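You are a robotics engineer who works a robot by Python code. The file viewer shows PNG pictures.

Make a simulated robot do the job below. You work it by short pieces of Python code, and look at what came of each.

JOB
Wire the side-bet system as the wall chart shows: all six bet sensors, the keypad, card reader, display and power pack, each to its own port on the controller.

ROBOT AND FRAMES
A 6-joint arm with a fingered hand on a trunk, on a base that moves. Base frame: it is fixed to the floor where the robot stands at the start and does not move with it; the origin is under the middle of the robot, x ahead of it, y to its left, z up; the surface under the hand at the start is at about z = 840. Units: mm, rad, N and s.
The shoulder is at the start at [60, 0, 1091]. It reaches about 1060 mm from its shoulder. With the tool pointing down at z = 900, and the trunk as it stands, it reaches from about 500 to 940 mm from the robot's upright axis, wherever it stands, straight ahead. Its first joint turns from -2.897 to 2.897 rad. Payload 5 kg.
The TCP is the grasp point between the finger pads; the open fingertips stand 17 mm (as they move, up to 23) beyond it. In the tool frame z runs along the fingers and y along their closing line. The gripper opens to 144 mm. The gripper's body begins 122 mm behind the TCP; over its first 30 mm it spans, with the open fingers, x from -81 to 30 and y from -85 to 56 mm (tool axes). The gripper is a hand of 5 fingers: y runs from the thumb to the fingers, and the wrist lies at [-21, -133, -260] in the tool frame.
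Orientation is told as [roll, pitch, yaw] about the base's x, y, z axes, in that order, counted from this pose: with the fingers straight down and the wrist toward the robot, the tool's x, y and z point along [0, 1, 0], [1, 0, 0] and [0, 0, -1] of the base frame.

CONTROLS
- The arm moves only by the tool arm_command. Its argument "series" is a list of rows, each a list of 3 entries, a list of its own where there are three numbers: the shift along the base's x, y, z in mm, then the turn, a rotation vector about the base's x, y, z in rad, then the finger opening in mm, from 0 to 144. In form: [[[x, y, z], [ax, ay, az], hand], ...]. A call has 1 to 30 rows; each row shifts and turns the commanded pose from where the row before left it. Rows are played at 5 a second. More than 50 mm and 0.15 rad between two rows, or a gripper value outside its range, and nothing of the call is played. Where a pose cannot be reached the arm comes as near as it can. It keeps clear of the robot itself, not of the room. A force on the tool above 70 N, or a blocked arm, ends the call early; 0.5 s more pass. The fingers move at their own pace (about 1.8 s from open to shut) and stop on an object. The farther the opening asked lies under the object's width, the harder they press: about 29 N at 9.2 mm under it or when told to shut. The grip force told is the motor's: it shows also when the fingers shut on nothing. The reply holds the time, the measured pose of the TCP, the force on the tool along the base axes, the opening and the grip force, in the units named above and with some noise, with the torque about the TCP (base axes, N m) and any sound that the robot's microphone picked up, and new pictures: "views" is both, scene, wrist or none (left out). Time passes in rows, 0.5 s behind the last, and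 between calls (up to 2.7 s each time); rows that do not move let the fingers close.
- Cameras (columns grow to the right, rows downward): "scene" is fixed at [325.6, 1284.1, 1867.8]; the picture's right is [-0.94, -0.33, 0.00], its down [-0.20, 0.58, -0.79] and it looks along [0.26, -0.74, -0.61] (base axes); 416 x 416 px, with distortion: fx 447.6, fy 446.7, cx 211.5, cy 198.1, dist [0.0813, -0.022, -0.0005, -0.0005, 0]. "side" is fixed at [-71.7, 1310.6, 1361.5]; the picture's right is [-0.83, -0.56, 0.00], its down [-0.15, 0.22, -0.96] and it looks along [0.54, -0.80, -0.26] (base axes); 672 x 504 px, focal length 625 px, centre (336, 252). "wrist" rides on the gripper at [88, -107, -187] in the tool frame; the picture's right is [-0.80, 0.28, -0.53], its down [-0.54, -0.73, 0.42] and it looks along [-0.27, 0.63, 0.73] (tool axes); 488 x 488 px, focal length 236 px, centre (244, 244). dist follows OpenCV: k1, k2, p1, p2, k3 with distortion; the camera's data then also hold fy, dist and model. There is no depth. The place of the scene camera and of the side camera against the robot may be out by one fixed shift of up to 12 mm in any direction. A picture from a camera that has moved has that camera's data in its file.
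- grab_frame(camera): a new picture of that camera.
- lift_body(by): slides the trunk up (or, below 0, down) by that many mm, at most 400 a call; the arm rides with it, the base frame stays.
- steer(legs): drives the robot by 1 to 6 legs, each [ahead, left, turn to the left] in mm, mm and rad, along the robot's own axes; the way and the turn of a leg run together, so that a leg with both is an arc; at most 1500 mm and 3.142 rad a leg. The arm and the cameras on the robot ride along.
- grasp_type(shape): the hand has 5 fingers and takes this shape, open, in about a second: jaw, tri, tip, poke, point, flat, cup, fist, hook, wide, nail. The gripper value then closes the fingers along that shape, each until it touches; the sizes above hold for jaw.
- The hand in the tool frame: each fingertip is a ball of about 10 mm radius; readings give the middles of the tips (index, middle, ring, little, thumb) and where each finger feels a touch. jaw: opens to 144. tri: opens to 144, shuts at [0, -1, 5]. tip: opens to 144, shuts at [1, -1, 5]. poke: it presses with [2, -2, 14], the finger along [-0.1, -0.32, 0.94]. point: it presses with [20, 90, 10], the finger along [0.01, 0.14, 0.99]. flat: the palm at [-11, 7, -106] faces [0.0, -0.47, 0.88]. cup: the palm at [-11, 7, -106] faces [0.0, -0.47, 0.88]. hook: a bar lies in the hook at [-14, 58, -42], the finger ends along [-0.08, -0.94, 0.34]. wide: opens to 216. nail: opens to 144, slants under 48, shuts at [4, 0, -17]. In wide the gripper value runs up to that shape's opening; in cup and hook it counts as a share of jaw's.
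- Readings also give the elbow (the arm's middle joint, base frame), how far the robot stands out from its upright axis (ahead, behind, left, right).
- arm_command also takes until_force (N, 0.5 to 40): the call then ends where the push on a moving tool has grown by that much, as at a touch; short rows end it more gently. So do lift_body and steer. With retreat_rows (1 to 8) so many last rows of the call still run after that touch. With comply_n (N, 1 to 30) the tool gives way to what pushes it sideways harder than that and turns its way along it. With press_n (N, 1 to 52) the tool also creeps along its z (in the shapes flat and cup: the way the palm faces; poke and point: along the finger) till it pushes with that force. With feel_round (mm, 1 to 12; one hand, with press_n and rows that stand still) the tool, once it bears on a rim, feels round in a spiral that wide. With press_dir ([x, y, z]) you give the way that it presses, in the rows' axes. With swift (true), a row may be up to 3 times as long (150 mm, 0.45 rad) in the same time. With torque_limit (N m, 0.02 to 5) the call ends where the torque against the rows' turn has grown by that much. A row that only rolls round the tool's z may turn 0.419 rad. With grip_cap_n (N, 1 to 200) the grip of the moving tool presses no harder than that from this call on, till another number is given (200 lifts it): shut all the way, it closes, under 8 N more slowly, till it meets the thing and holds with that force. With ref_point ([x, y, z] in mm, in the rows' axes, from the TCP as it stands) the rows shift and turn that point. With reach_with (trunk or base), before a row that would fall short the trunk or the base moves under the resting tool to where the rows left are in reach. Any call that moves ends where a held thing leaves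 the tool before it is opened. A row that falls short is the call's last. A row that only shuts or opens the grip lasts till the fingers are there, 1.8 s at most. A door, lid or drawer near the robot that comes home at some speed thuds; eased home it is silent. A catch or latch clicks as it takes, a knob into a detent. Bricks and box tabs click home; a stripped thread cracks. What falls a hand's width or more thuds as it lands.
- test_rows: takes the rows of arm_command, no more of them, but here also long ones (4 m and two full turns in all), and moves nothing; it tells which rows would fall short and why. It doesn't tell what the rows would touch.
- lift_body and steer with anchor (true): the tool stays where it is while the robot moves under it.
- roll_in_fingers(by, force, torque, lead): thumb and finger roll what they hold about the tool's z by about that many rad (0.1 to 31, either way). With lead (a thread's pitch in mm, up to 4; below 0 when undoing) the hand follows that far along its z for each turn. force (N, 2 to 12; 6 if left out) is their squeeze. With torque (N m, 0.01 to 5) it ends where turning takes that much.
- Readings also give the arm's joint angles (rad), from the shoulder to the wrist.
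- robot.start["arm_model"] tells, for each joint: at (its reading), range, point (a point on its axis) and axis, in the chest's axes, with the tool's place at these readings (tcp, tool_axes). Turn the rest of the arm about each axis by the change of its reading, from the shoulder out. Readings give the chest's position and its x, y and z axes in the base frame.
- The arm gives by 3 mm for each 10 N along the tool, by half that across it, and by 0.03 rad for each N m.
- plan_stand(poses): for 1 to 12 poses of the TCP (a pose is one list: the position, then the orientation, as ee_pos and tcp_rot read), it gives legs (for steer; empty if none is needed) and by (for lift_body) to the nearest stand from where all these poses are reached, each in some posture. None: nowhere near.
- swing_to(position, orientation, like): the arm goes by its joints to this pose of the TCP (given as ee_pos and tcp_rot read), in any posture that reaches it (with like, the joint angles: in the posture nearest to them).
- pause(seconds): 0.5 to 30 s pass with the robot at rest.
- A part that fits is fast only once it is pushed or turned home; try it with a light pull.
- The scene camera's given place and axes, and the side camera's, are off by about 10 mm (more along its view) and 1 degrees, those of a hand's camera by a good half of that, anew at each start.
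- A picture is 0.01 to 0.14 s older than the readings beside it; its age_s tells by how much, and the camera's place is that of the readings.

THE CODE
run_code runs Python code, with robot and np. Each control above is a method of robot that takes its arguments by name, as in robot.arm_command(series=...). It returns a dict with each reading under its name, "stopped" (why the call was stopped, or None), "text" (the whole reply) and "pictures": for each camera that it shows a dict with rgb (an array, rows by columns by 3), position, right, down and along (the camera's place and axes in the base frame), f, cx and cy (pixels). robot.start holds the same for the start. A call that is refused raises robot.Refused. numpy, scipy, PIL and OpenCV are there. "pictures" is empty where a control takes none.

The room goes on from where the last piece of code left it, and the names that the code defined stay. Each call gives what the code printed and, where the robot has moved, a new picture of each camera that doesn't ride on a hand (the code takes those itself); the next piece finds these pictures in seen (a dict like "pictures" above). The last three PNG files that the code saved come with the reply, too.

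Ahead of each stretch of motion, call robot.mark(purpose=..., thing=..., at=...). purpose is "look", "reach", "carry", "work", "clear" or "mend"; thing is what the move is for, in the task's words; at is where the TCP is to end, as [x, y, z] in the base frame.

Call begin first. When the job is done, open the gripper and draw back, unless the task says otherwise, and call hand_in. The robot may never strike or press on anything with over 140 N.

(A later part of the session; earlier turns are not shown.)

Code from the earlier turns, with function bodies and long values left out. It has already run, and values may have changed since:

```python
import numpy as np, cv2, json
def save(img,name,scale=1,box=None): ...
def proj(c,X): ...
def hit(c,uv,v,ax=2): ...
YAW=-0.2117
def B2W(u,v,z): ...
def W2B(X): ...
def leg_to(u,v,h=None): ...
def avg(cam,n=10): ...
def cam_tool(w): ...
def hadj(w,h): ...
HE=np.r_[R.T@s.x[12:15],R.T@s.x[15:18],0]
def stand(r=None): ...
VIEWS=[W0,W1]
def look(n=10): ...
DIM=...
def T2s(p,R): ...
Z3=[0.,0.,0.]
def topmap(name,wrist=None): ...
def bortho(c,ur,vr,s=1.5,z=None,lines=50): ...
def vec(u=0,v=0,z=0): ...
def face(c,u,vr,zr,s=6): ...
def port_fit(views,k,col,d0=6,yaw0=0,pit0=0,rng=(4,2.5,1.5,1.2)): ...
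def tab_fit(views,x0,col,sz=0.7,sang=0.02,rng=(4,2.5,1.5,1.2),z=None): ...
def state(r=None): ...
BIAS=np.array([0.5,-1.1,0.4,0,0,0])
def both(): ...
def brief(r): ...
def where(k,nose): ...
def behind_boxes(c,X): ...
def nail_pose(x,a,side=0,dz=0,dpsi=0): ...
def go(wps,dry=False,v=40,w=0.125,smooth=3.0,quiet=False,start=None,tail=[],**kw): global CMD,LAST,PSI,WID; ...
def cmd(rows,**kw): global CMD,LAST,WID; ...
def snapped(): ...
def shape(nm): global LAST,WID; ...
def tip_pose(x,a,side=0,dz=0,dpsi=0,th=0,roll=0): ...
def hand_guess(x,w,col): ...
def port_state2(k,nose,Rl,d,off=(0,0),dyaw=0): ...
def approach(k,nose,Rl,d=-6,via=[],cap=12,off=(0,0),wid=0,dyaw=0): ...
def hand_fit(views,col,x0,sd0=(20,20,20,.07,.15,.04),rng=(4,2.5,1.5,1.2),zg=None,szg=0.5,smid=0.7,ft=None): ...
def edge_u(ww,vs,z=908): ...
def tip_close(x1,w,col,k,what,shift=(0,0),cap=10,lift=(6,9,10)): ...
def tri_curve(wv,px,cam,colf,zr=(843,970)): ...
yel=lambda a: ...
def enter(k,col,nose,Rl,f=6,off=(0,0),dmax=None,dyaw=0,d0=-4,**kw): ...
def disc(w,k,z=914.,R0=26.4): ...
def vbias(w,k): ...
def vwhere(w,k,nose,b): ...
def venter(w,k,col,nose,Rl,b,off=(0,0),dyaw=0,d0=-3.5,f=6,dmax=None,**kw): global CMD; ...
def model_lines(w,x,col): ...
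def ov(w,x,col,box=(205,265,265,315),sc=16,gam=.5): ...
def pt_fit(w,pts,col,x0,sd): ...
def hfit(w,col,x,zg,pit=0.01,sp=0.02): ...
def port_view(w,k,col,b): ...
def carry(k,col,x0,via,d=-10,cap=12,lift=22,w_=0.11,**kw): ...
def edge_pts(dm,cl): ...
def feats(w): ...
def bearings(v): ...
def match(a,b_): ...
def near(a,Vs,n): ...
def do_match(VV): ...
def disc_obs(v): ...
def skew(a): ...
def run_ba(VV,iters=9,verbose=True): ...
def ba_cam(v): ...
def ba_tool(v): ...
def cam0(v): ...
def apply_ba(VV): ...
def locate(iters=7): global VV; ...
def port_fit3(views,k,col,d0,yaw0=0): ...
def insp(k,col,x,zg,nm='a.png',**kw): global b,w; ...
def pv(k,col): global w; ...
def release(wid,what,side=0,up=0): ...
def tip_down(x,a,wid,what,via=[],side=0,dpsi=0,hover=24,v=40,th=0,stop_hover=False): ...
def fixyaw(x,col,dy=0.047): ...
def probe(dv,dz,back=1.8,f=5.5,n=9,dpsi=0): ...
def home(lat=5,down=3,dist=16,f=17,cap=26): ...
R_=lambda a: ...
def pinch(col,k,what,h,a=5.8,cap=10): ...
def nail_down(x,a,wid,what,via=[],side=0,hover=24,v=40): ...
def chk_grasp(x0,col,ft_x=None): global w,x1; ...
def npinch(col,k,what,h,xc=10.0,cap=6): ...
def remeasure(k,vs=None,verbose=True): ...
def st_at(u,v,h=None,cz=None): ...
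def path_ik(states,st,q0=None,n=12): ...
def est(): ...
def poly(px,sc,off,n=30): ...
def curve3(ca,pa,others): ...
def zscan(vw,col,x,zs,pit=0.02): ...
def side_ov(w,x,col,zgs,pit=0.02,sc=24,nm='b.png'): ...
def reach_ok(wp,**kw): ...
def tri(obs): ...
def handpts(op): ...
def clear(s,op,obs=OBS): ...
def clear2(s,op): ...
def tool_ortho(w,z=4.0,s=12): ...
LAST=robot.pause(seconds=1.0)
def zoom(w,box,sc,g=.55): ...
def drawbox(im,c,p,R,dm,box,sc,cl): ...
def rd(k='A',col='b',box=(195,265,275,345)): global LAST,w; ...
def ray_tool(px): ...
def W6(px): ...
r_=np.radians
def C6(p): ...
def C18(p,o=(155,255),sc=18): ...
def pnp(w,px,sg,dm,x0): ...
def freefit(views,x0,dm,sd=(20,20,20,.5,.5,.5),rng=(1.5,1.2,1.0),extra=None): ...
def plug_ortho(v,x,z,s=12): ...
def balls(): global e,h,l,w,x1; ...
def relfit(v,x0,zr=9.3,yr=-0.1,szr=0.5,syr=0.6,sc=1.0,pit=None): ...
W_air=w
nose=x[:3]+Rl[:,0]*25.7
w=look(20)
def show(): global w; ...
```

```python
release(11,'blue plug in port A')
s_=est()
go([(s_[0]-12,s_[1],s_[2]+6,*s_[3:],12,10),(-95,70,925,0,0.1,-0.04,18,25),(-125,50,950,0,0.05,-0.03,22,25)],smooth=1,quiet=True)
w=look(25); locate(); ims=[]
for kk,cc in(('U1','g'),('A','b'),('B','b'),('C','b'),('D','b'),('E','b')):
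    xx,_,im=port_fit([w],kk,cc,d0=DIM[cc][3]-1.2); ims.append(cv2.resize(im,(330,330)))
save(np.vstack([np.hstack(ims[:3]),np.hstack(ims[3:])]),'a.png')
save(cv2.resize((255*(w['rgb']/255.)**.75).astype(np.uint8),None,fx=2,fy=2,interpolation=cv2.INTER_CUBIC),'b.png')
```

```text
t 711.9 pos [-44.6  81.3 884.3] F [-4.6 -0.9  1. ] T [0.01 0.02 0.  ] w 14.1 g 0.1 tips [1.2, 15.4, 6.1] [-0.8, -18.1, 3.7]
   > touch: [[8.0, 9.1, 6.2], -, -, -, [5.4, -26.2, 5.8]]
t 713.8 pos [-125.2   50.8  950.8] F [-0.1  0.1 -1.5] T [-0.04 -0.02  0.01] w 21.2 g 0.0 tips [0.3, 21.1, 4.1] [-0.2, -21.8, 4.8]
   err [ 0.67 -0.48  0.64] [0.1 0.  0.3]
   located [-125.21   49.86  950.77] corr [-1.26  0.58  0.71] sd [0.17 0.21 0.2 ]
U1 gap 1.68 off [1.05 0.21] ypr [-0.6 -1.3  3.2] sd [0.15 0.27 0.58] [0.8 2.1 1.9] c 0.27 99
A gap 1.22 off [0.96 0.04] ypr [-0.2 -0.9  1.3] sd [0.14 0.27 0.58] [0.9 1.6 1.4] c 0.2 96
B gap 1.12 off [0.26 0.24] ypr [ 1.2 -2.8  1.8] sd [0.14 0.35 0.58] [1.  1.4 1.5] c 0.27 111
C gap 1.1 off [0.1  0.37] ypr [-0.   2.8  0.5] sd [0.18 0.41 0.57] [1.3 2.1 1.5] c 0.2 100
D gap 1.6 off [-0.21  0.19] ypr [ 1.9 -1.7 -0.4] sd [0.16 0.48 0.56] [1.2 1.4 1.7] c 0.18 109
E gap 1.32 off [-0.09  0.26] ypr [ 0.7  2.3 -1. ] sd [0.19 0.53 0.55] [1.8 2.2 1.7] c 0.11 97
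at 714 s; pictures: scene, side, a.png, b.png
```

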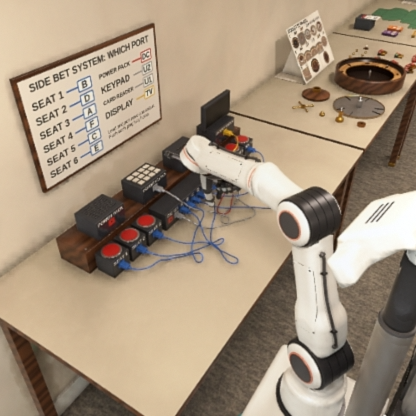

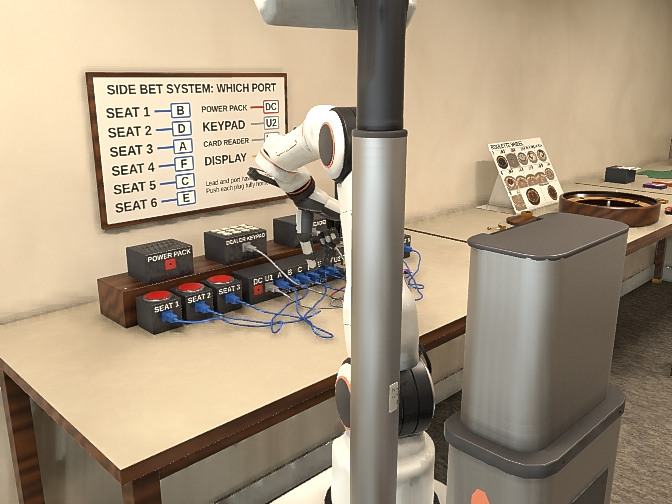

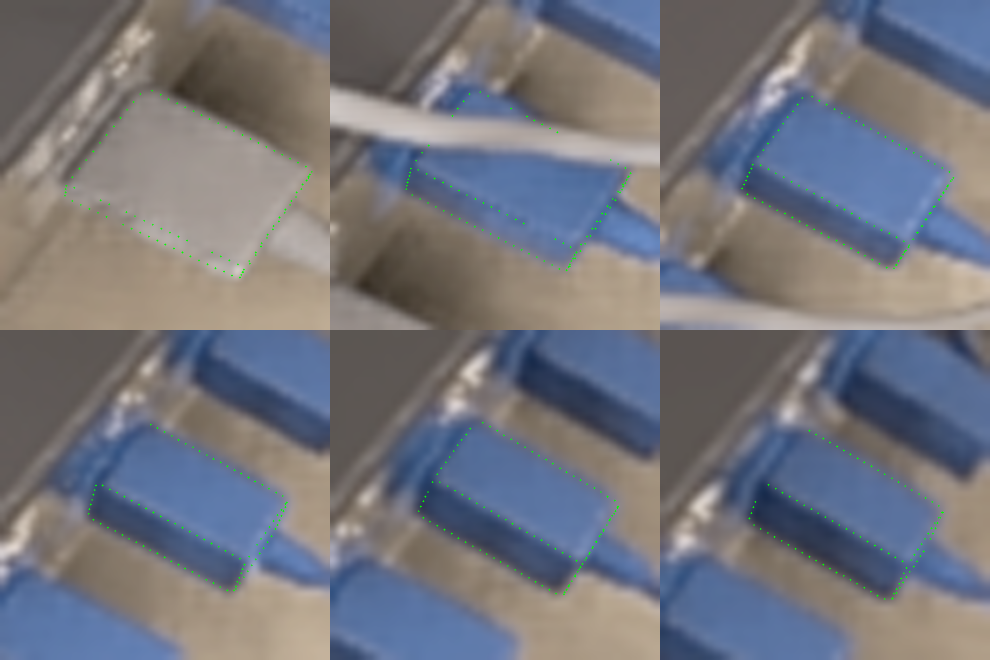

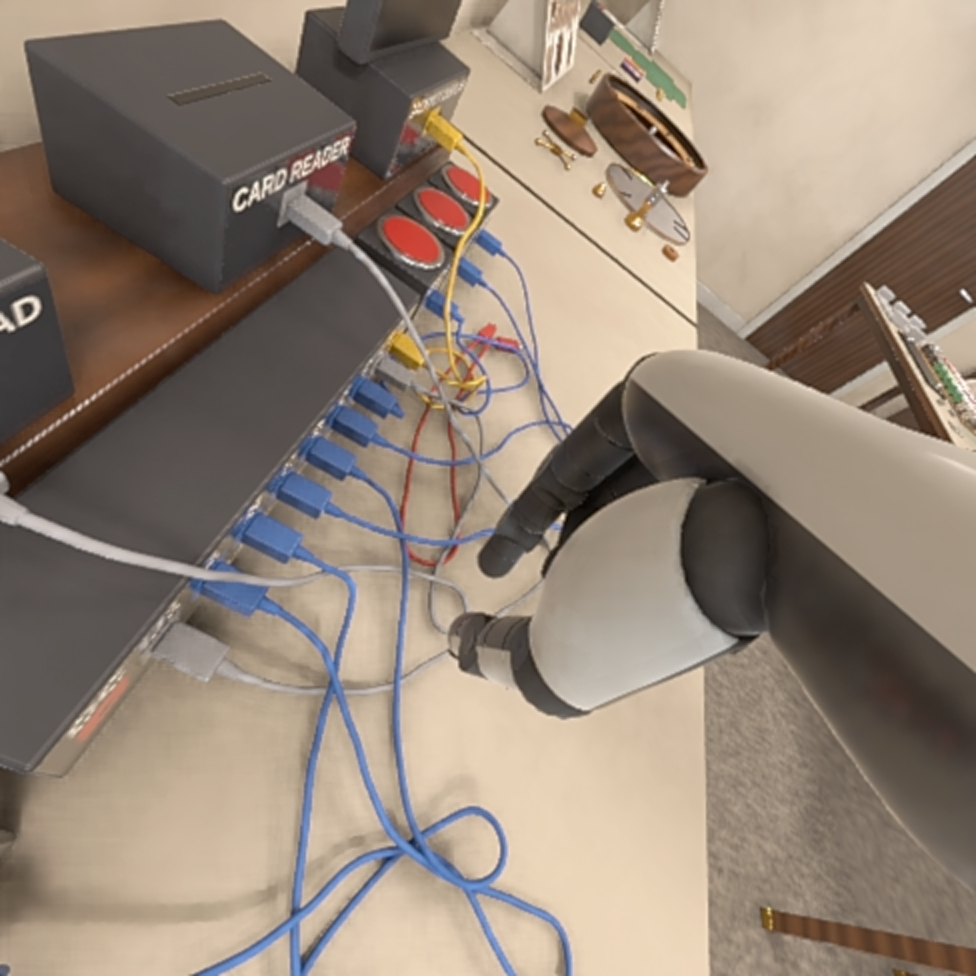

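```python
for i,v in enumerate(VIEWS):
    if 'r' in v and v['r']['time']>430:
        p=W2B(cam_tool(v)[0])
        if p[1]<20: print(i,round(v['r']['time']),p.round(),np.degrees(T2s(*cam_tool(v))[3]).round())
save(zoom(w,(190,140,290,240),10,.7),'a.png')
c=dict(hadj(w,HE)); c['rgb']=(255*(w['rgb']/255.)**.8).astype(np.uint8)
save(bortho(c,(-260,10),(-380,60),s=2.6,z=845),'b.png')
```

```text
139 474 [-151.  -20.  944.] -0.0
140 476 [-54. -23. 884.] 2.0
141 479 [-41. -21. 886.] -0.0
142 481 [-38. -18. 886.] -1.0
143 484 [-29. -19. 886.] -1.0
144 491 [-207. -293.  999.] 51.0
145 492 [-200. -394.  999.] 51.0
146 496 [-364. -408.  859.] 162.0
147 501 [-329. -299.  940.] 114.0
148 508 [-86.  12. 939.] 0.0
149 510 [-56.  10. 885.] 1.0
150 513 [-37.  10. 884.] -3.0
151 516 [-29.  14. 885.] -1.0
at 714 s; pictures: a.png, b.png
```

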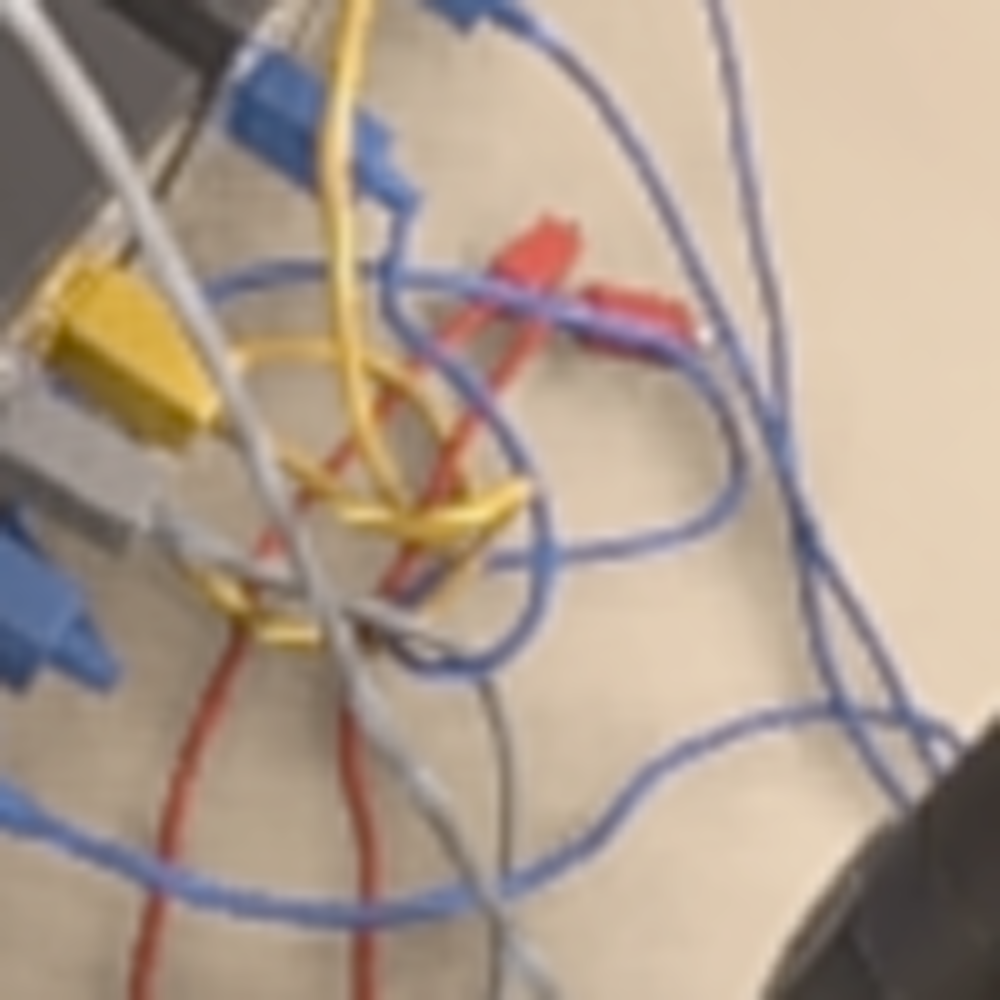

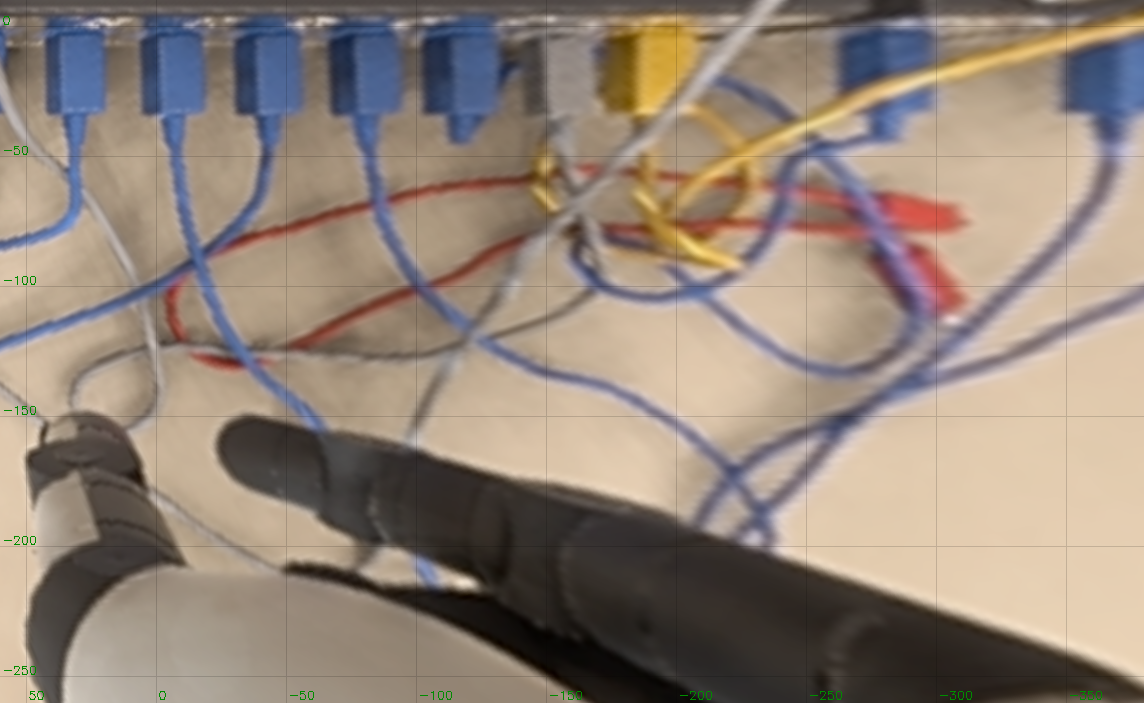

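```python
for i,nm in((144,'a.png'),(145,'b.png'),(139,'c.png')):
    v=VIEWS[i]; c=dict(hadj(v,HE)); c['rgb']=(255*(v['rgb']/255.)**.8).astype(np.uint8)
    save(bortho(c,(-170,0),(-340,-80),s=4.5,z=846),nm)
```

```text
at 714 s; pictures: a.png, b.png, c.png
```

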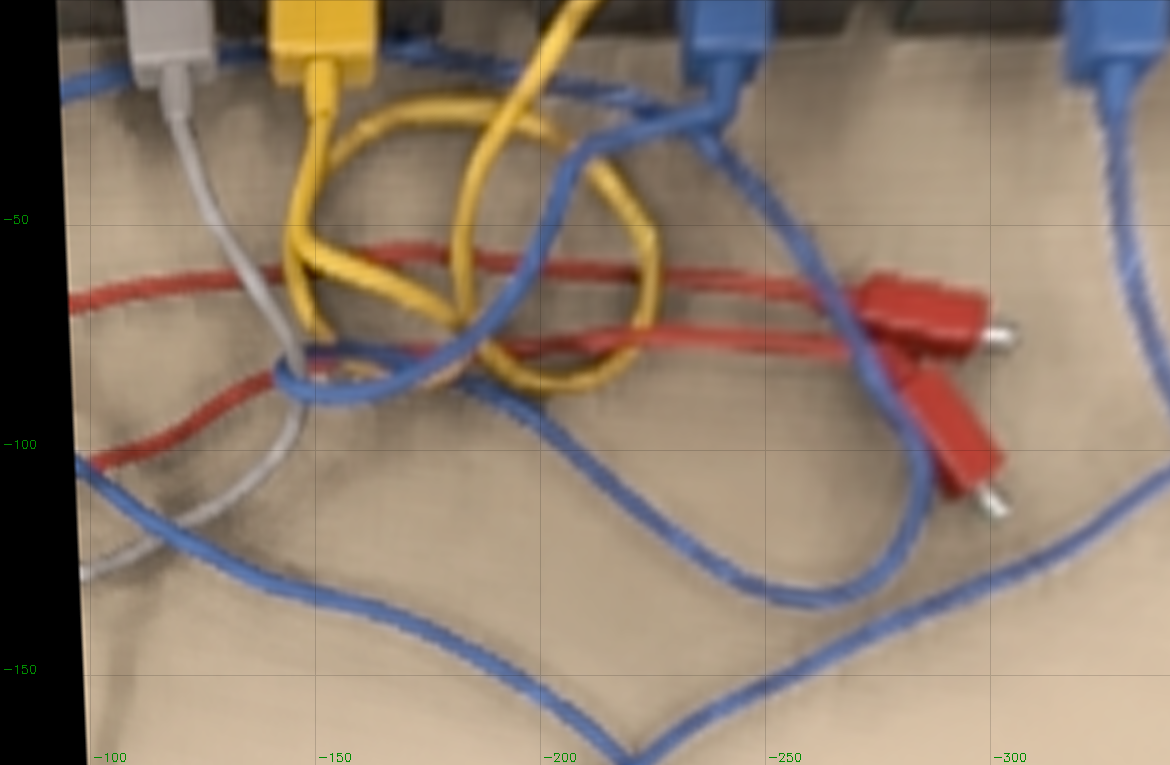

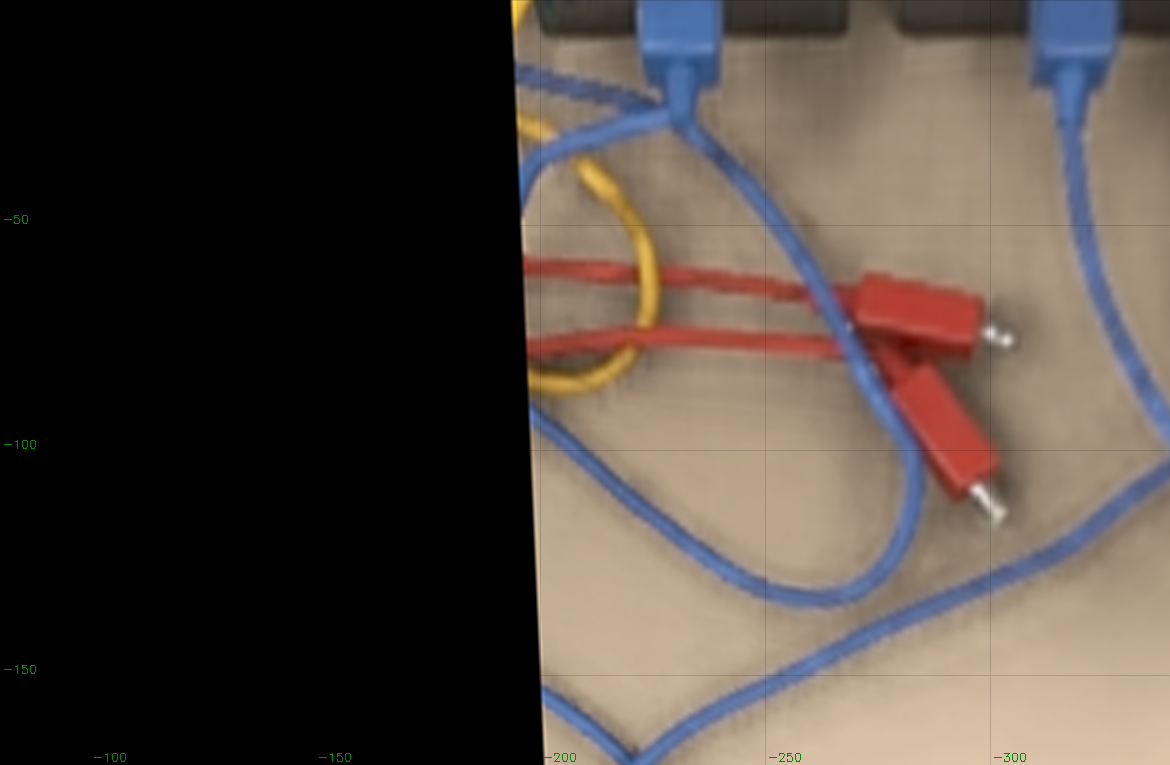

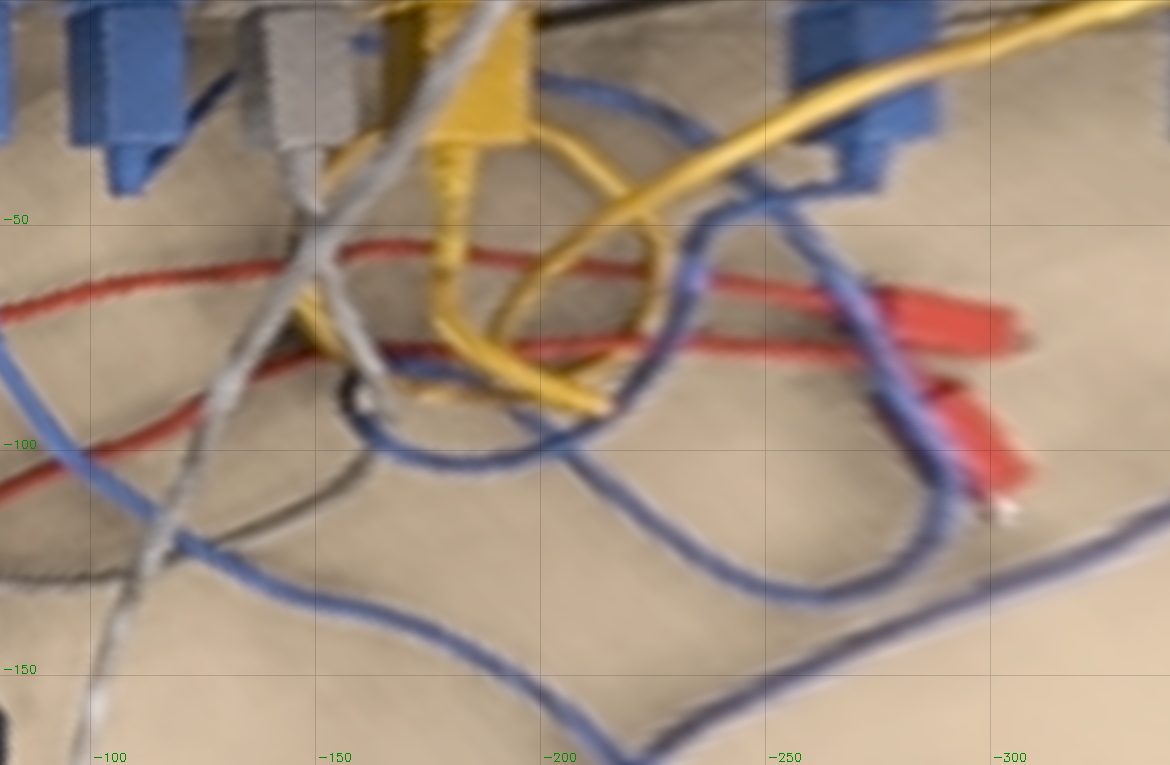

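```python
np.set_printoptions(precision=2,suppress=True,linewidth=160)
def S(u,v,z,ps,th=0,ro=0): return np.array([u,v,z,r_(ps),r_(th),r_(ro)])
cur=est(); print(cur[:3],LAST['joint angles'],stand())
for bv in(-150,-100,-50,0,50):
    st=st_at(-686,bv)
    # posture carried along with the base
    c0=cur.copy(); c0[1]+=bv-392; 
    for nm,g in(('Ra',S(-69,-277,858,-100,0,5)),('Rb',S(-95,-290,858,-148,0,0))):
        h0=S(-200,bv-250,1020,-40); hov=g.copy(); hov[2]=960
        Q,mar,m6,em=path_ik([c0,h0,hov,g],st)
        print(bv,nm,'err',round(em,1),'mar',mar,'m6',round(m6,2),Q[-1])
```

```text
[-124.77   49.83  950.22] [0.415, 0.176, 0.0, 1.649, -1.031, 1.265, 1.084] (251.1, 626.7, np.float64(-0.2070841908998515), 931.1)
-150 Ra err 39.4 mar [ 2.45  1.31  0.71  0.72 -0.89  1.18] m6 1.26 [ 0.19  0.74  0.    1.02 -2.14  3.75  0.99]
-150 Rb err 66.5 mar [ 2.45  1.36  0.79  0.98 -1.07  0.91] m6 1.26 [ 0.37  0.69  0.    1.13 -1.89  3.94  1.52]
-100 Ra err 54.5 mar [ 2.45  1.25  0.61  0.73 -0.83  1.27] m6 1.26 [ 0.26  0.78  0.    0.94 -2.13  3.69  0.97]
-100 Rb err 82.4 mar [ 2.42  1.28  0.65  1.04 -0.95  0.92] m6 1.26 [ 0.44  0.76  0.    1.01 -1.82  3.81  1.56]
-50 Ra err 81.8 mar [ 2.45  1.15  0.42  1.19 -0.18  1.17] m6 1.26 [ 0.33  0.85  0.    0.84 -1.23  2.69  1.83]
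-50 Rb err 112.7 mar [ 2.35  1.12  0.38  0.99 -0.51  0.42] m6 1.26 [ 0.51  0.86  0.    0.84 -0.79  2.67  2.58]
0 Ra err 78.4 mar [ 2.45  1.09  0.32  0.93 -0.51  1.66] m6 1.26 [ 0.39  0.94  0.    0.67 -1.93  3.37  1.09]
0 Rb err 127.9 mar [ 2.29  1.    0.23  0.74 -0.57  0.6 ] m6 1.26 [ 0.57  0.99  0.    0.61 -1.52  3.4   1.84]
50 Ra err 90.5 mar [ 2.41  0.94  0.18  1.11 -0.14  1.64] m6 1.26 [ 0.45  1.1   0.    0.38 -1.61  3.    1.36]
50 Rb err 135.5 mar [ 2.24  0.92  0.24  0.66 -0.56  0.94] m6 1.26 [ 0.62  1.14  0.    0.34 -1.29  3.12  2.06]
at 714 s; pictures: none, as the robot has not moved
```

```python
def feas(g,st,seedpsi=0):
    c0=S(-200,W2B(np.array([st[0],st[1],0]))[1]-340,1000,0)
    Q,mar,m6,em=path_ik([c0,S(-250,g[1],1000,np.degrees(g[3])/2),np.r_[g[0]-60,g[1],960,g[3:]],g],st,q0=[0.415,0.176,0,1.649,-1.031,1.265,1.084],n=8)
    return em,mar,m6,Q[-1]
for bv in(-350,-250,-150,0,150):
  for cz in(931,):
    st=st_at(-682,bv,cz=cz); out=[]
    for ps,ro in((-40,0),(-60,0),(-80,0),(-100,0),(-100,12),(-100,20),(-148,0),(-148,15),(80,0),(32,0),(212,0)):
        em,mar,m6,q=feas(S(-75,-280,858,ps,0,ro),st); out.append('%d/%d:%s'%(ps,ro,'%.2f'%mar.min() if em<1 else 'x%.0f'%em))
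    print(bv,cz,' '.join(out))
```

```text
-350 931 -40/0:0.27 -60/0:-0.09 -80/0:x12 -100/0:x6 -100/12:0.09 -100/20:0.09 -148/0:-0.36 -148/15:-0.58 80/0:0.45 32/0:0.55 212/0:0.03
-250 931 -40/0:0.46 -60/0:0.15 -80/0:x2 -100/0:x17 -100/12:0.26 -100/20:0.27 -148/0:-0.16 -148/15:-0.40 80/0:0.39 32/0:0.50 212/0:-0.23
-150 931 -40/0:0.61 -60/0:0.29 -80/0:-0.12 -100/0:x19 -100/12:0.35 -100/20:0.44 -148/0:x10 -148/15:-0.21 80/0:0.39 32/0:0.47 212/0:-0.54
0 931 -40/0:0.75 -60/0:0.42 -80/0:-0.21 -100/0:x56 -100/12:0.30 -100/20:0.53 -148/0:x59 -148/15:0.06 80/0:0.51 32/0:0.56 212/0:x52
150 931 -40/0:0.83 -60/0:0.38 -80/0:x64 -100/0:x87 -100/12:x35 -100/20:0.34 -148/0:x124 -148/15:x77 80/0:0.76 32/0:0.80 212/0:x150
at 714 s; pictures: none, as the robot has not moved
```

```python
for bv in(-350,-200,-50):
  for cz in(780,931,1100):
    st=st_at(-682,bv,cz=cz); out=[]
    for ps,th,ro in((-95,0,4),(-95,15,4),(-95,30,4),(-95,-15,4),(-148,15,0),(-148,-15,0),(-148,-30,0),(212,0,0),(212,-15,0),(212,15,0)):
        em,mar,m6,q=feas(S(-72 if ps==-95 else -92,-280,858,ps,th,ro),st); out.append('%d/%d:%s'%(ps,th,'%.2f'%mar.min() if em<1 else 'x%.0f'%em))
    print(bv,cz,' '.join(out))
```

```text
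-350 780 -95/0:x131 -95/15:x196 -95/30:x222 -95/-15:x137 -148/15:x187 -148/-15:x187 -148/-30:x187 212/0:x3 212/-15:-0.14 212/15:x103
-350 931 -95/0:0.03 -95/15:x2 -95/30:x31 -95/-15:-0.05 -148/15:-0.37 -148/-15:-0.22 -148/-30:-0.16 212/0:0.04 212/-15:-0.06 212/15:-0.01
-350 1100 -95/0:0.32 -95/15:0.16 -95/30:0.07 -95/-15:0.48 -148/15:-0.50 -148/-15:-0.17 -148/-30:0.13 212/0:-0.02 212/-15:-0.13 212/15:-0.02
-200 780 -95/0:x189 -95/15:x180 -95/30:x156 -95/-15:x203 -148/15:x199 -148/-15:x192 -148/-30:x200 212/0:x82 212/-15:x14 212/15:x179
-200 931 -95/0:0.04 -95/15:0.06 -95/30:-0.01 -95/-15:-0.17 -148/15:-0.31 -148/-15:-0.18 -148/-30:x2 212/0:-0.36 212/-15:-0.43 212/15:-0.57
-200 1100 -95/0:0.51 -95/15:0.30 -95/30:0.13 -95/-15:0.51 -148/15:-0.26 -148/-15:0.05 -148/-30:0.35 212/0:-0.17 212/-15:-0.37 212/15:-0.07
-50 780 -95/0:x76 -95/15:x144 -95/30:x92 -95/-15:x188 -148/15:x224 -148/-15:x201 -148/-30:x216 212/0:x131 212/-15:x121 212/15:x158
-50 931 -95/0:-0.26 -95/15:0.16 -95/30:0.26 -95/-15:x41 -148/15:x60 -148/-15:x27 -148/-30:x36 212/0:-1.64 212/-15:-0.86 212/15:x66
-50 1100 -95/0:0.55 -95/15:0.49 -95/30:0.26 -95/-15:0.55 -148/15:0.08 -148/-15:0.26 -148/-30:0.50 212/0:-0.46 212/-15:-0.62 212/15:-0.41
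at 714 s; pictures: none, as the robot has not moved
```

```python
for bv in(-100,-50,0,50):
  for cz in(1050,1100,1150):
    st=st_at(-684,bv,cz=cz); out=[]
    g=S(-69,-278,858,-100,0,4); em,mar,m6,q=feas(g,st)
    up=[g,S(-85,-290,950,-95,0,4),S(-140,-310,1100,-70,20,0),S(-180,-300,1300,-35,50,0),S(-200,-280,1500,-15,75,0),S(-210,-260,1700,-10,90,0)]
    Q,mar2,m62,em2=path_ik(up,st,q0=q)
    print(bv,cz,'grasp err',round(em,1),'mar',mar.min().round(2),'m6',round(m6,2),q,'| pull err',round(em2,1),mar2,'m6',round(m62,2),Q[-1])
```

```text
-100 1050 grasp err 0.0 mar 0.56 m6 1.1 [ 0.26  0.88  0.    1.08 -0.82  2.19  2.29] | pull err 0.0 [2.59 0.88 0.72 1.24 0.41 0.71] m6 1.27 [-0.09 -0.43  0.    1.32 -1.47  1.27  1.98]
-100 1100 grasp err 0.0 mar 0.55 m6 0.99 [ 0.26  0.94  0.    1.1  -0.74  2.06  2.37] | pull err 0.0 [2.59 0.83 0.58 1.25 0.59 0.63] m6 1.21 [-0.09 -0.53  0.    1.53 -1.51  1.21  2.13]
-100 1150 grasp err 0.0 mar 0.5 m6 0.89 [ 0.26  1.01  0.    1.1  -0.68  1.96  2.43] | pull err 0.0 [2.59 0.78 0.44 1.24 0.75 0.57] m6 1.16 [-0.09 -0.61  0.    1.73 -1.56  1.16  2.27]
-50 1050 grasp err 0.0 mar 0.52 m6 1.1 [ 0.33  0.93  0.    0.99 -0.89  2.25  2.19] | pull err 0.0 [2.52 0.89 0.72 1.34 0.38 0.81] m6 1.05 [ 0.19 -0.43  0.    1.31 -1.14  1.05  1.91]
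-50 1100 grasp err 0.0 mar 0.55 m6 0.99 [ 0.33  0.99  0.    1.01 -0.81  2.12  2.27] | pull err 0.0 [2.52 0.83 0.57 1.35 0.57 0.73] m6 0.96 [ 0.19 -0.53  0.    1.53 -1.19  0.96  2.07]
-50 1150 grasp err 0.0 mar 0.51 m6 0.89 [ 0.33  1.06  0.    1.01 -0.75  2.01  2.34] | pull err 0.0 [2.52 0.79 0.44 1.33 0.72 0.66] m6 0.89 [ 0.19 -0.61  0.    1.72 -1.26  0.89  2.22]
0 1050 grasp err 0.0 mar 0.46 m6 1.1 [ 0.39  1.    0.    0.86 -0.99  2.34  2.06] | pull err 0.0 [2.42 0.92 0.73 1.4  0.3  0.94] m6 0.87 [ 0.44 -0.39  0.    1.29 -0.8   0.88  1.77]
0 1100 grasp err 0.0 mar 0.55 m6 0.99 [ 0.39  1.06  0.    0.89 -0.9   2.2   2.16] | pull err 0.0 [2.42 0.87 0.59 1.42 0.5  0.84] m6 0.76 [ 0.44 -0.49  0.    1.51 -0.85  0.77  1.92]
0 1150 grasp err 0.0 mar 0.51 m6 0.89 [ 0.39  1.13  0.    0.89 -0.83  2.09  2.23] | pull err 0.0 [2.42 0.83 0.45 1.41 0.65 0.7 ] m6 0.66 [ 0.44 -0.57  0.    1.7  -0.93  0.66  2.07]
50 1050 grasp err 0.0 mar 0.37 m6 1.1 [ 0.45  1.11  0.    0.66 -1.13  2.48  1.88] | pull err 0.0 [2.22 0.95 0.61 1.43 0.11 1.01] m6 0.73 [ 0.64 -0.33  0.    1.25 -0.49  0.79  1.59]
50 1100 grasp err 0.0 mar 0.54 m6 0.99 [ 0.45  1.16  0.    0.7  -1.01  2.33  2.  ] | pull err 0.0 [2.22 0.9  0.62 1.47 0.38 0.87] m6 0.62 [ 0.64 -0.43  0.    1.47 -0.5   0.64  1.7 ]
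50 1150 grasp err 0.0 mar 0.51 m6 0.89 [ 0.45  1.23  0.    0.7  -0.94  2.21  2.09] | pull err 0.0 [2.22 0.83 0.49 1.46 0.55 0.72] m6 0.51 [ 0.64 -0.51  0.    1.67 -0.55  0.52  1.82]
at 714 s; pictures: none, as the robot has not moved
```

```python
robot.mark(purpose='reach',thing='red plug of the power lead',at=[float(q) for q in B2W(-69,-278,858)])
LAST=robot.lift_body(by=170); brief(LAST); CMD=None
LAST=robot.steer(legs=[leg_to(-686,-15)]); brief(LAST); CMD=None
print(W2B(np.r_[LAST['robot x, y, heading'][:2],0]),LAST['robot x, y, heading'][2]-YAW)
print(BIAS)
w=look(20); save(cv2.resize((255*(w['rgb']/255.)**.75).astype(np.uint8),None,fx=2,fy=2,interpolation=cv2.INTER_CUBIC),'a.png')
```

```text
t 716.4 pos [-125.1   50.5 1120.5] F [ 1.1 -0.6  0.3] T [ 0.01 -0.03 -0.01] w 21.2 g 0.1 tips [0.3, 21.1, 4.1] [-0.2, -21.8, 4.8]
t 719.2 pos [-124.6 -348.8 1120.9] F [-0.3 -0.6  0. ] T [ 0.   -0.01  0.  ] w 21.2 g 0.1 tips [-0.2, 20.9, 4.7] [-0.2, -21.8, 4.8]
[-686.77   -7.14    0.  ] 0.003700000000000009
[ 0.5 -1.1  0.4  0.   0.   0. ]
at 719 s; pictures: scene, side, a.png
```

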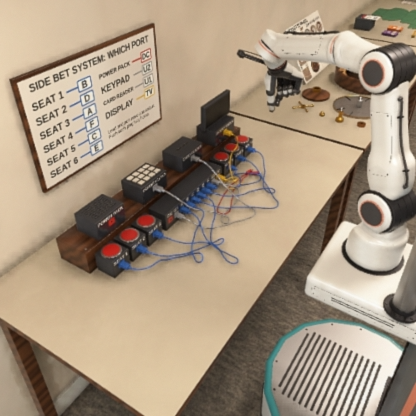

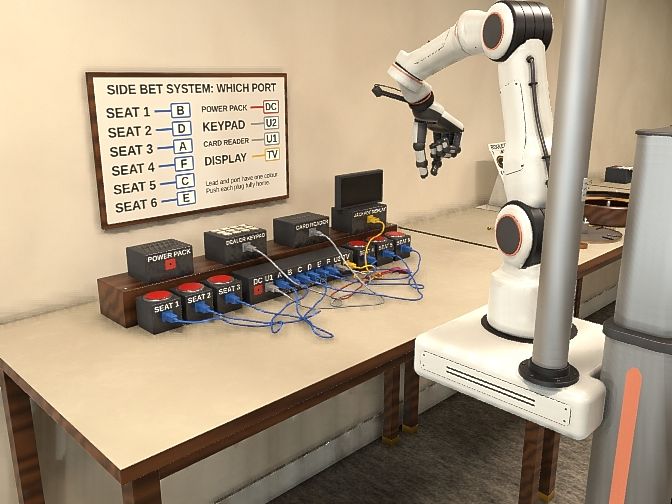

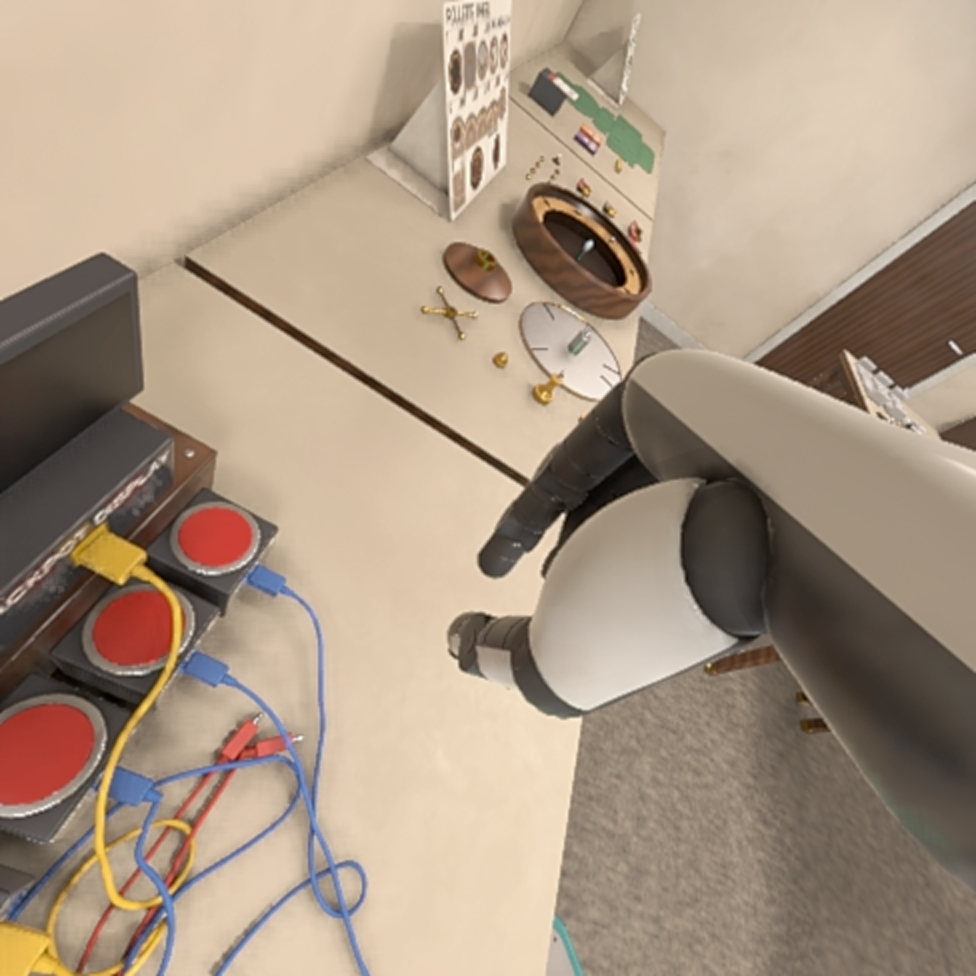

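```python
locate(); cw=hadj(w,HE); c_sc,s_c=topmap(''); S_=avg('side',40); s_c['rgb']=S_['rgb']
save(zoom(S_,(320,160,430,310),7,.7),'a.png')
save(zoom(w,(70,320,190,440),8,.7),'b.png')
for z in(1085,1093,1100): print(z,W2B(hit(cw,(133/2,272/2),z)).round(),W2B(hit(cw,(100/2,255/2),z)).round(),W2B(hit(s_c,(383,171),z)).round(),W2B(hit(s_c,(338,177),z)).round())
```

```text
located [-124.09 -350.36 1120.58] corr [ 0.37  0.29 -0.77] sd [0.33 0.34 0.55]
1085 [ 115. -433. 1085.] [ 131. -430. 1085.] [ 115. -438. 1085.] [ 127. -257. 1085.]
1093 [ 109. -426. 1093.] [ 124. -424. 1093.] [  79. -396. 1093.] [  90. -221. 1093.]
1100 [ 104. -420. 1100.] [ 119. -418. 1100.] [  47. -360. 1100.] [  58. -189. 1100.]
at 719 s; pictures: a.png, b.png
```

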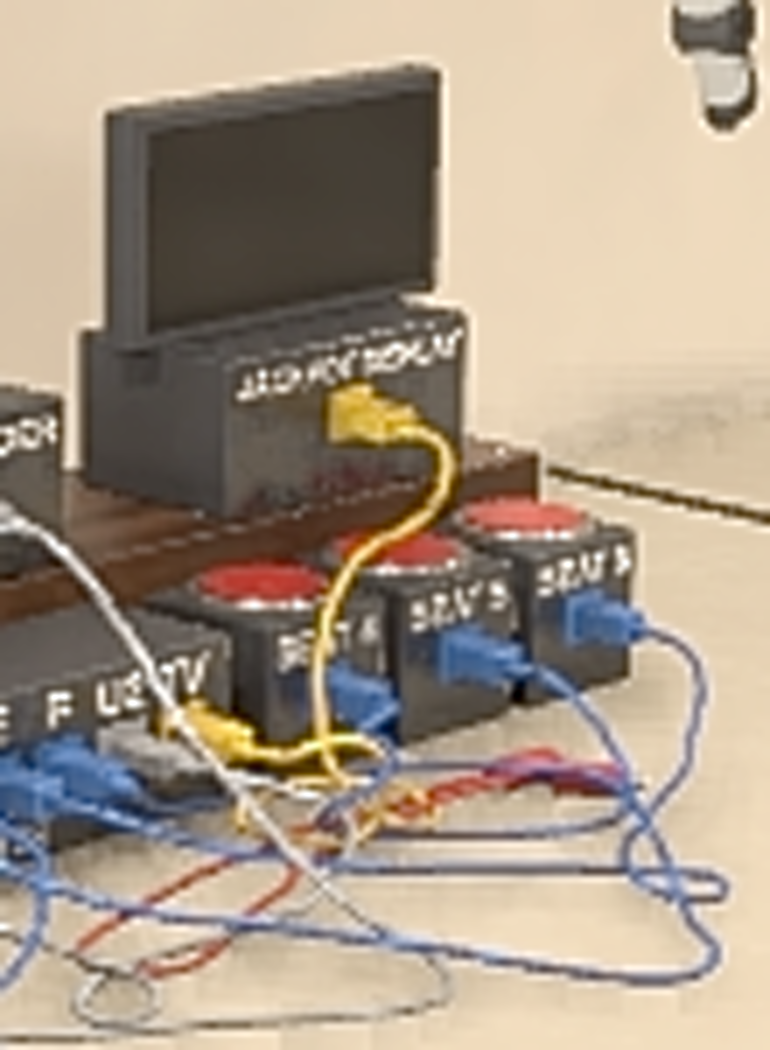

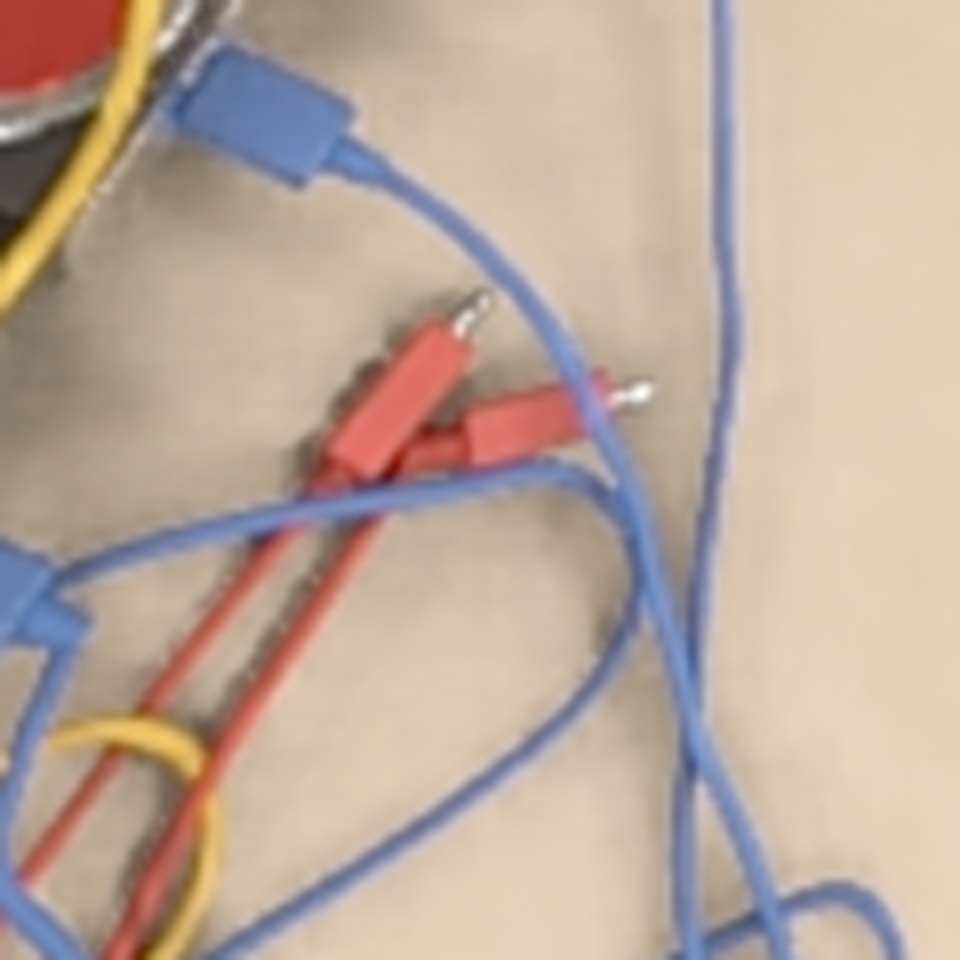

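```python
tp,tR=cam_tool(w); box=(360,0,560,190); sc=5; im=zoom(S_,box,sc,.8)
for p,r in(((-21,-133,-260),50),((88,-107,-187),20),((-21,-91,-204),45)):
    P=tp+tR@np.array(p,float); q=(proj(s_c,P[None])[0]-box[:2]+.5)*sc; d=(P-s_c['position'])@s_c['along']
    cv2.circle(im,tuple(q.astype(int)),int(r*625/d*sc),(0,255,0),1); cv2.circle(im,tuple(q.astype(int)),2,(255,0,0),-1)
save(im,'a.png')
box=(225,10,345,125); sc=8; im=zoom(c_sc,box,sc,.8)
for p,r in(((-21,-133,-260),50),((88,-107,-187),20)):
    P=tp+tR@np.array(p,float); q=(proj(c_sc,P[None])[0]-box[:2]+.5)*sc; d=(P-c_sc['position'])@c_sc['along']
    cv2.circle(im,tuple(q.astype(int)),int(r*447/d*sc),(0,255,0),1); cv2.circle(im,tuple(q.astype(int)),2,(255,0,0),-1)
save(im,'b.png')
```

```text
at 719 s; pictures: a.png, b.png
```

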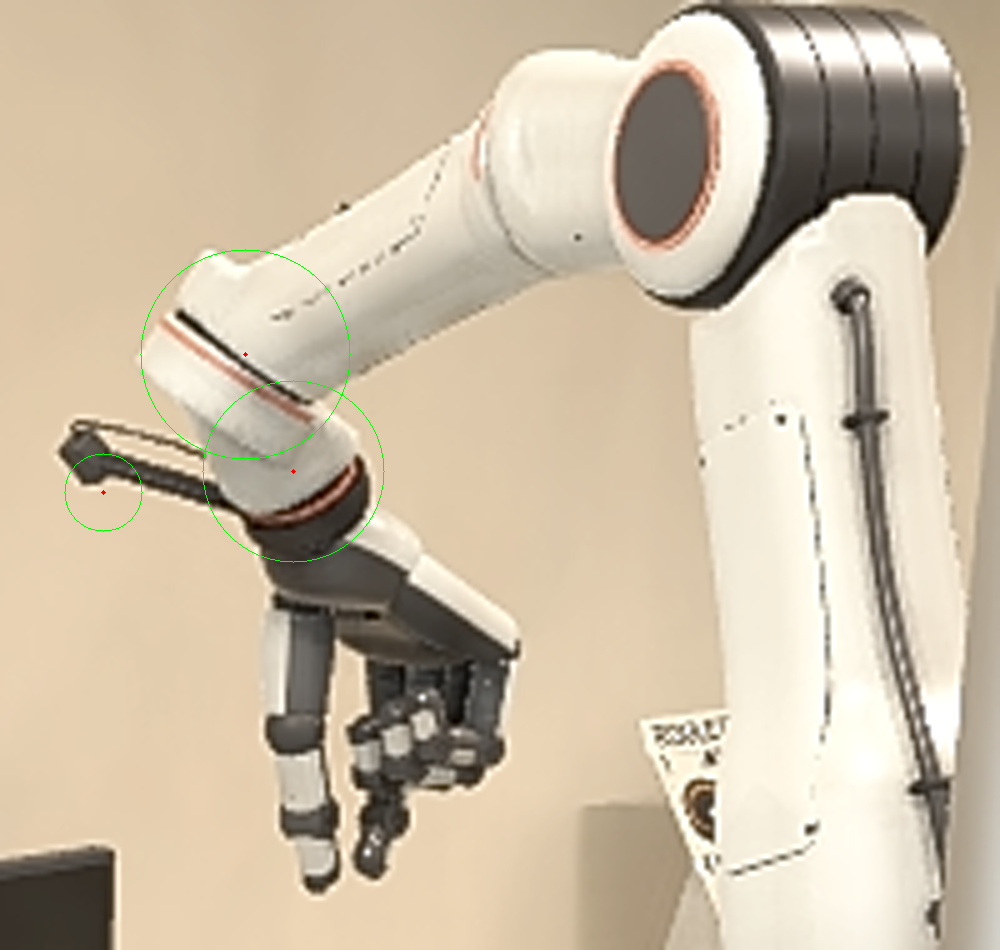

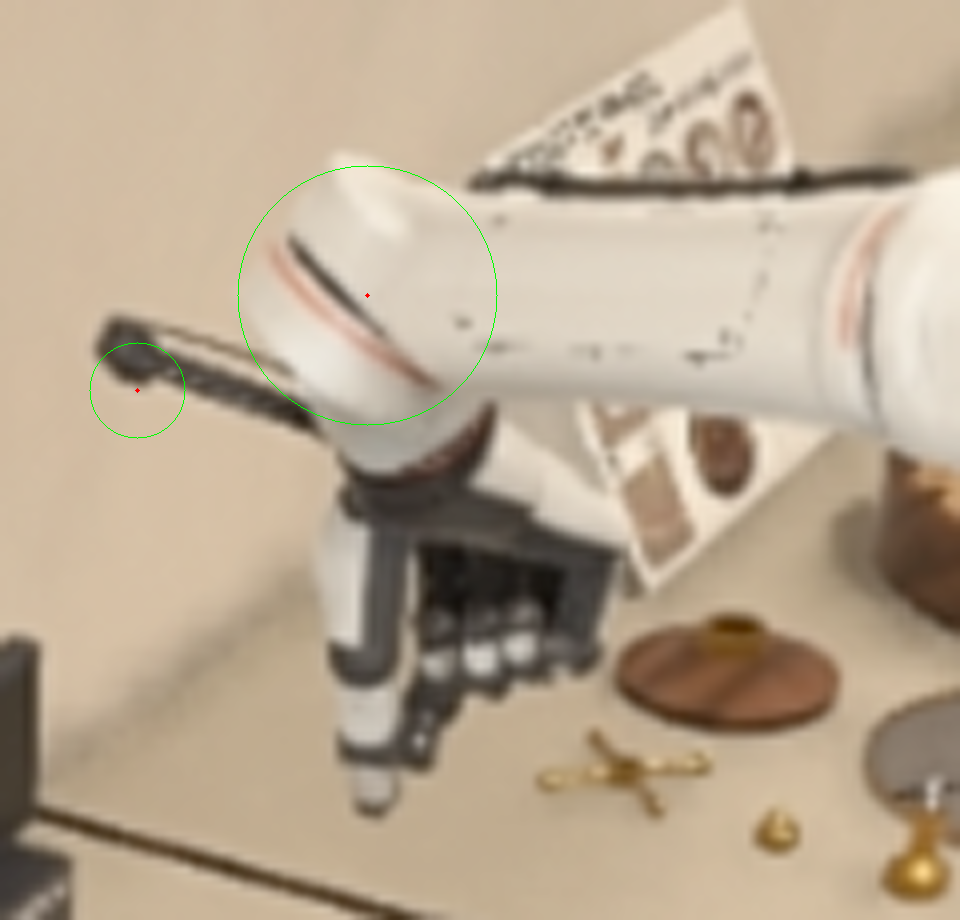

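```python
wp=[(-105,-315,1050,r_(-55),0,0.03,18,35),(-82,-280,975,r_(-88),0,0.05,15,30),(-78,-272,925,r_(-90),0,0.05,15,18)]
if reach_ok(wp): go(wp,smooth=2,grip_cap_n=10)
w=look(25); locate()
save(zoom(w,(150,220,270,330),8,.7),'a.png')
c=dict(hadj(w,HE)); c['rgb']=(255*(w['rgb']/255.)**.8).astype(np.uint8)
save(bortho(c,(-150,-10),(-350,-220),s=7,z=849),'b.png')
```

```text
every row is in reach
rows 18 ikerr 0.0 margins [2.45 1.12 0.88 1.62 0.44 1.05] min|j6| 1.31 maxstep 0.11 end [ 0.35  0.94  0.    0.94 -1.05  2.31  1.95]
t 723.2 pos [ -79.3 -270.   924.4] F [-1.2  0.8 -0.7] T [-0.05  0.01 -0.01] w 15.4 g 0.0 tips [0.8, 17.7, 6.2] [0.0, -20.5, 5.0]
   err [-0.79  1.08 -0.22] [ 0.1  0.3 -0.3]
   located [ -80.02 -271.23  924.59] corr [-1.23 -0.46 -0.15] sd [0.51 0.54 0.87]
at 723 s; pictures: scene, side, a.png, b.png
```

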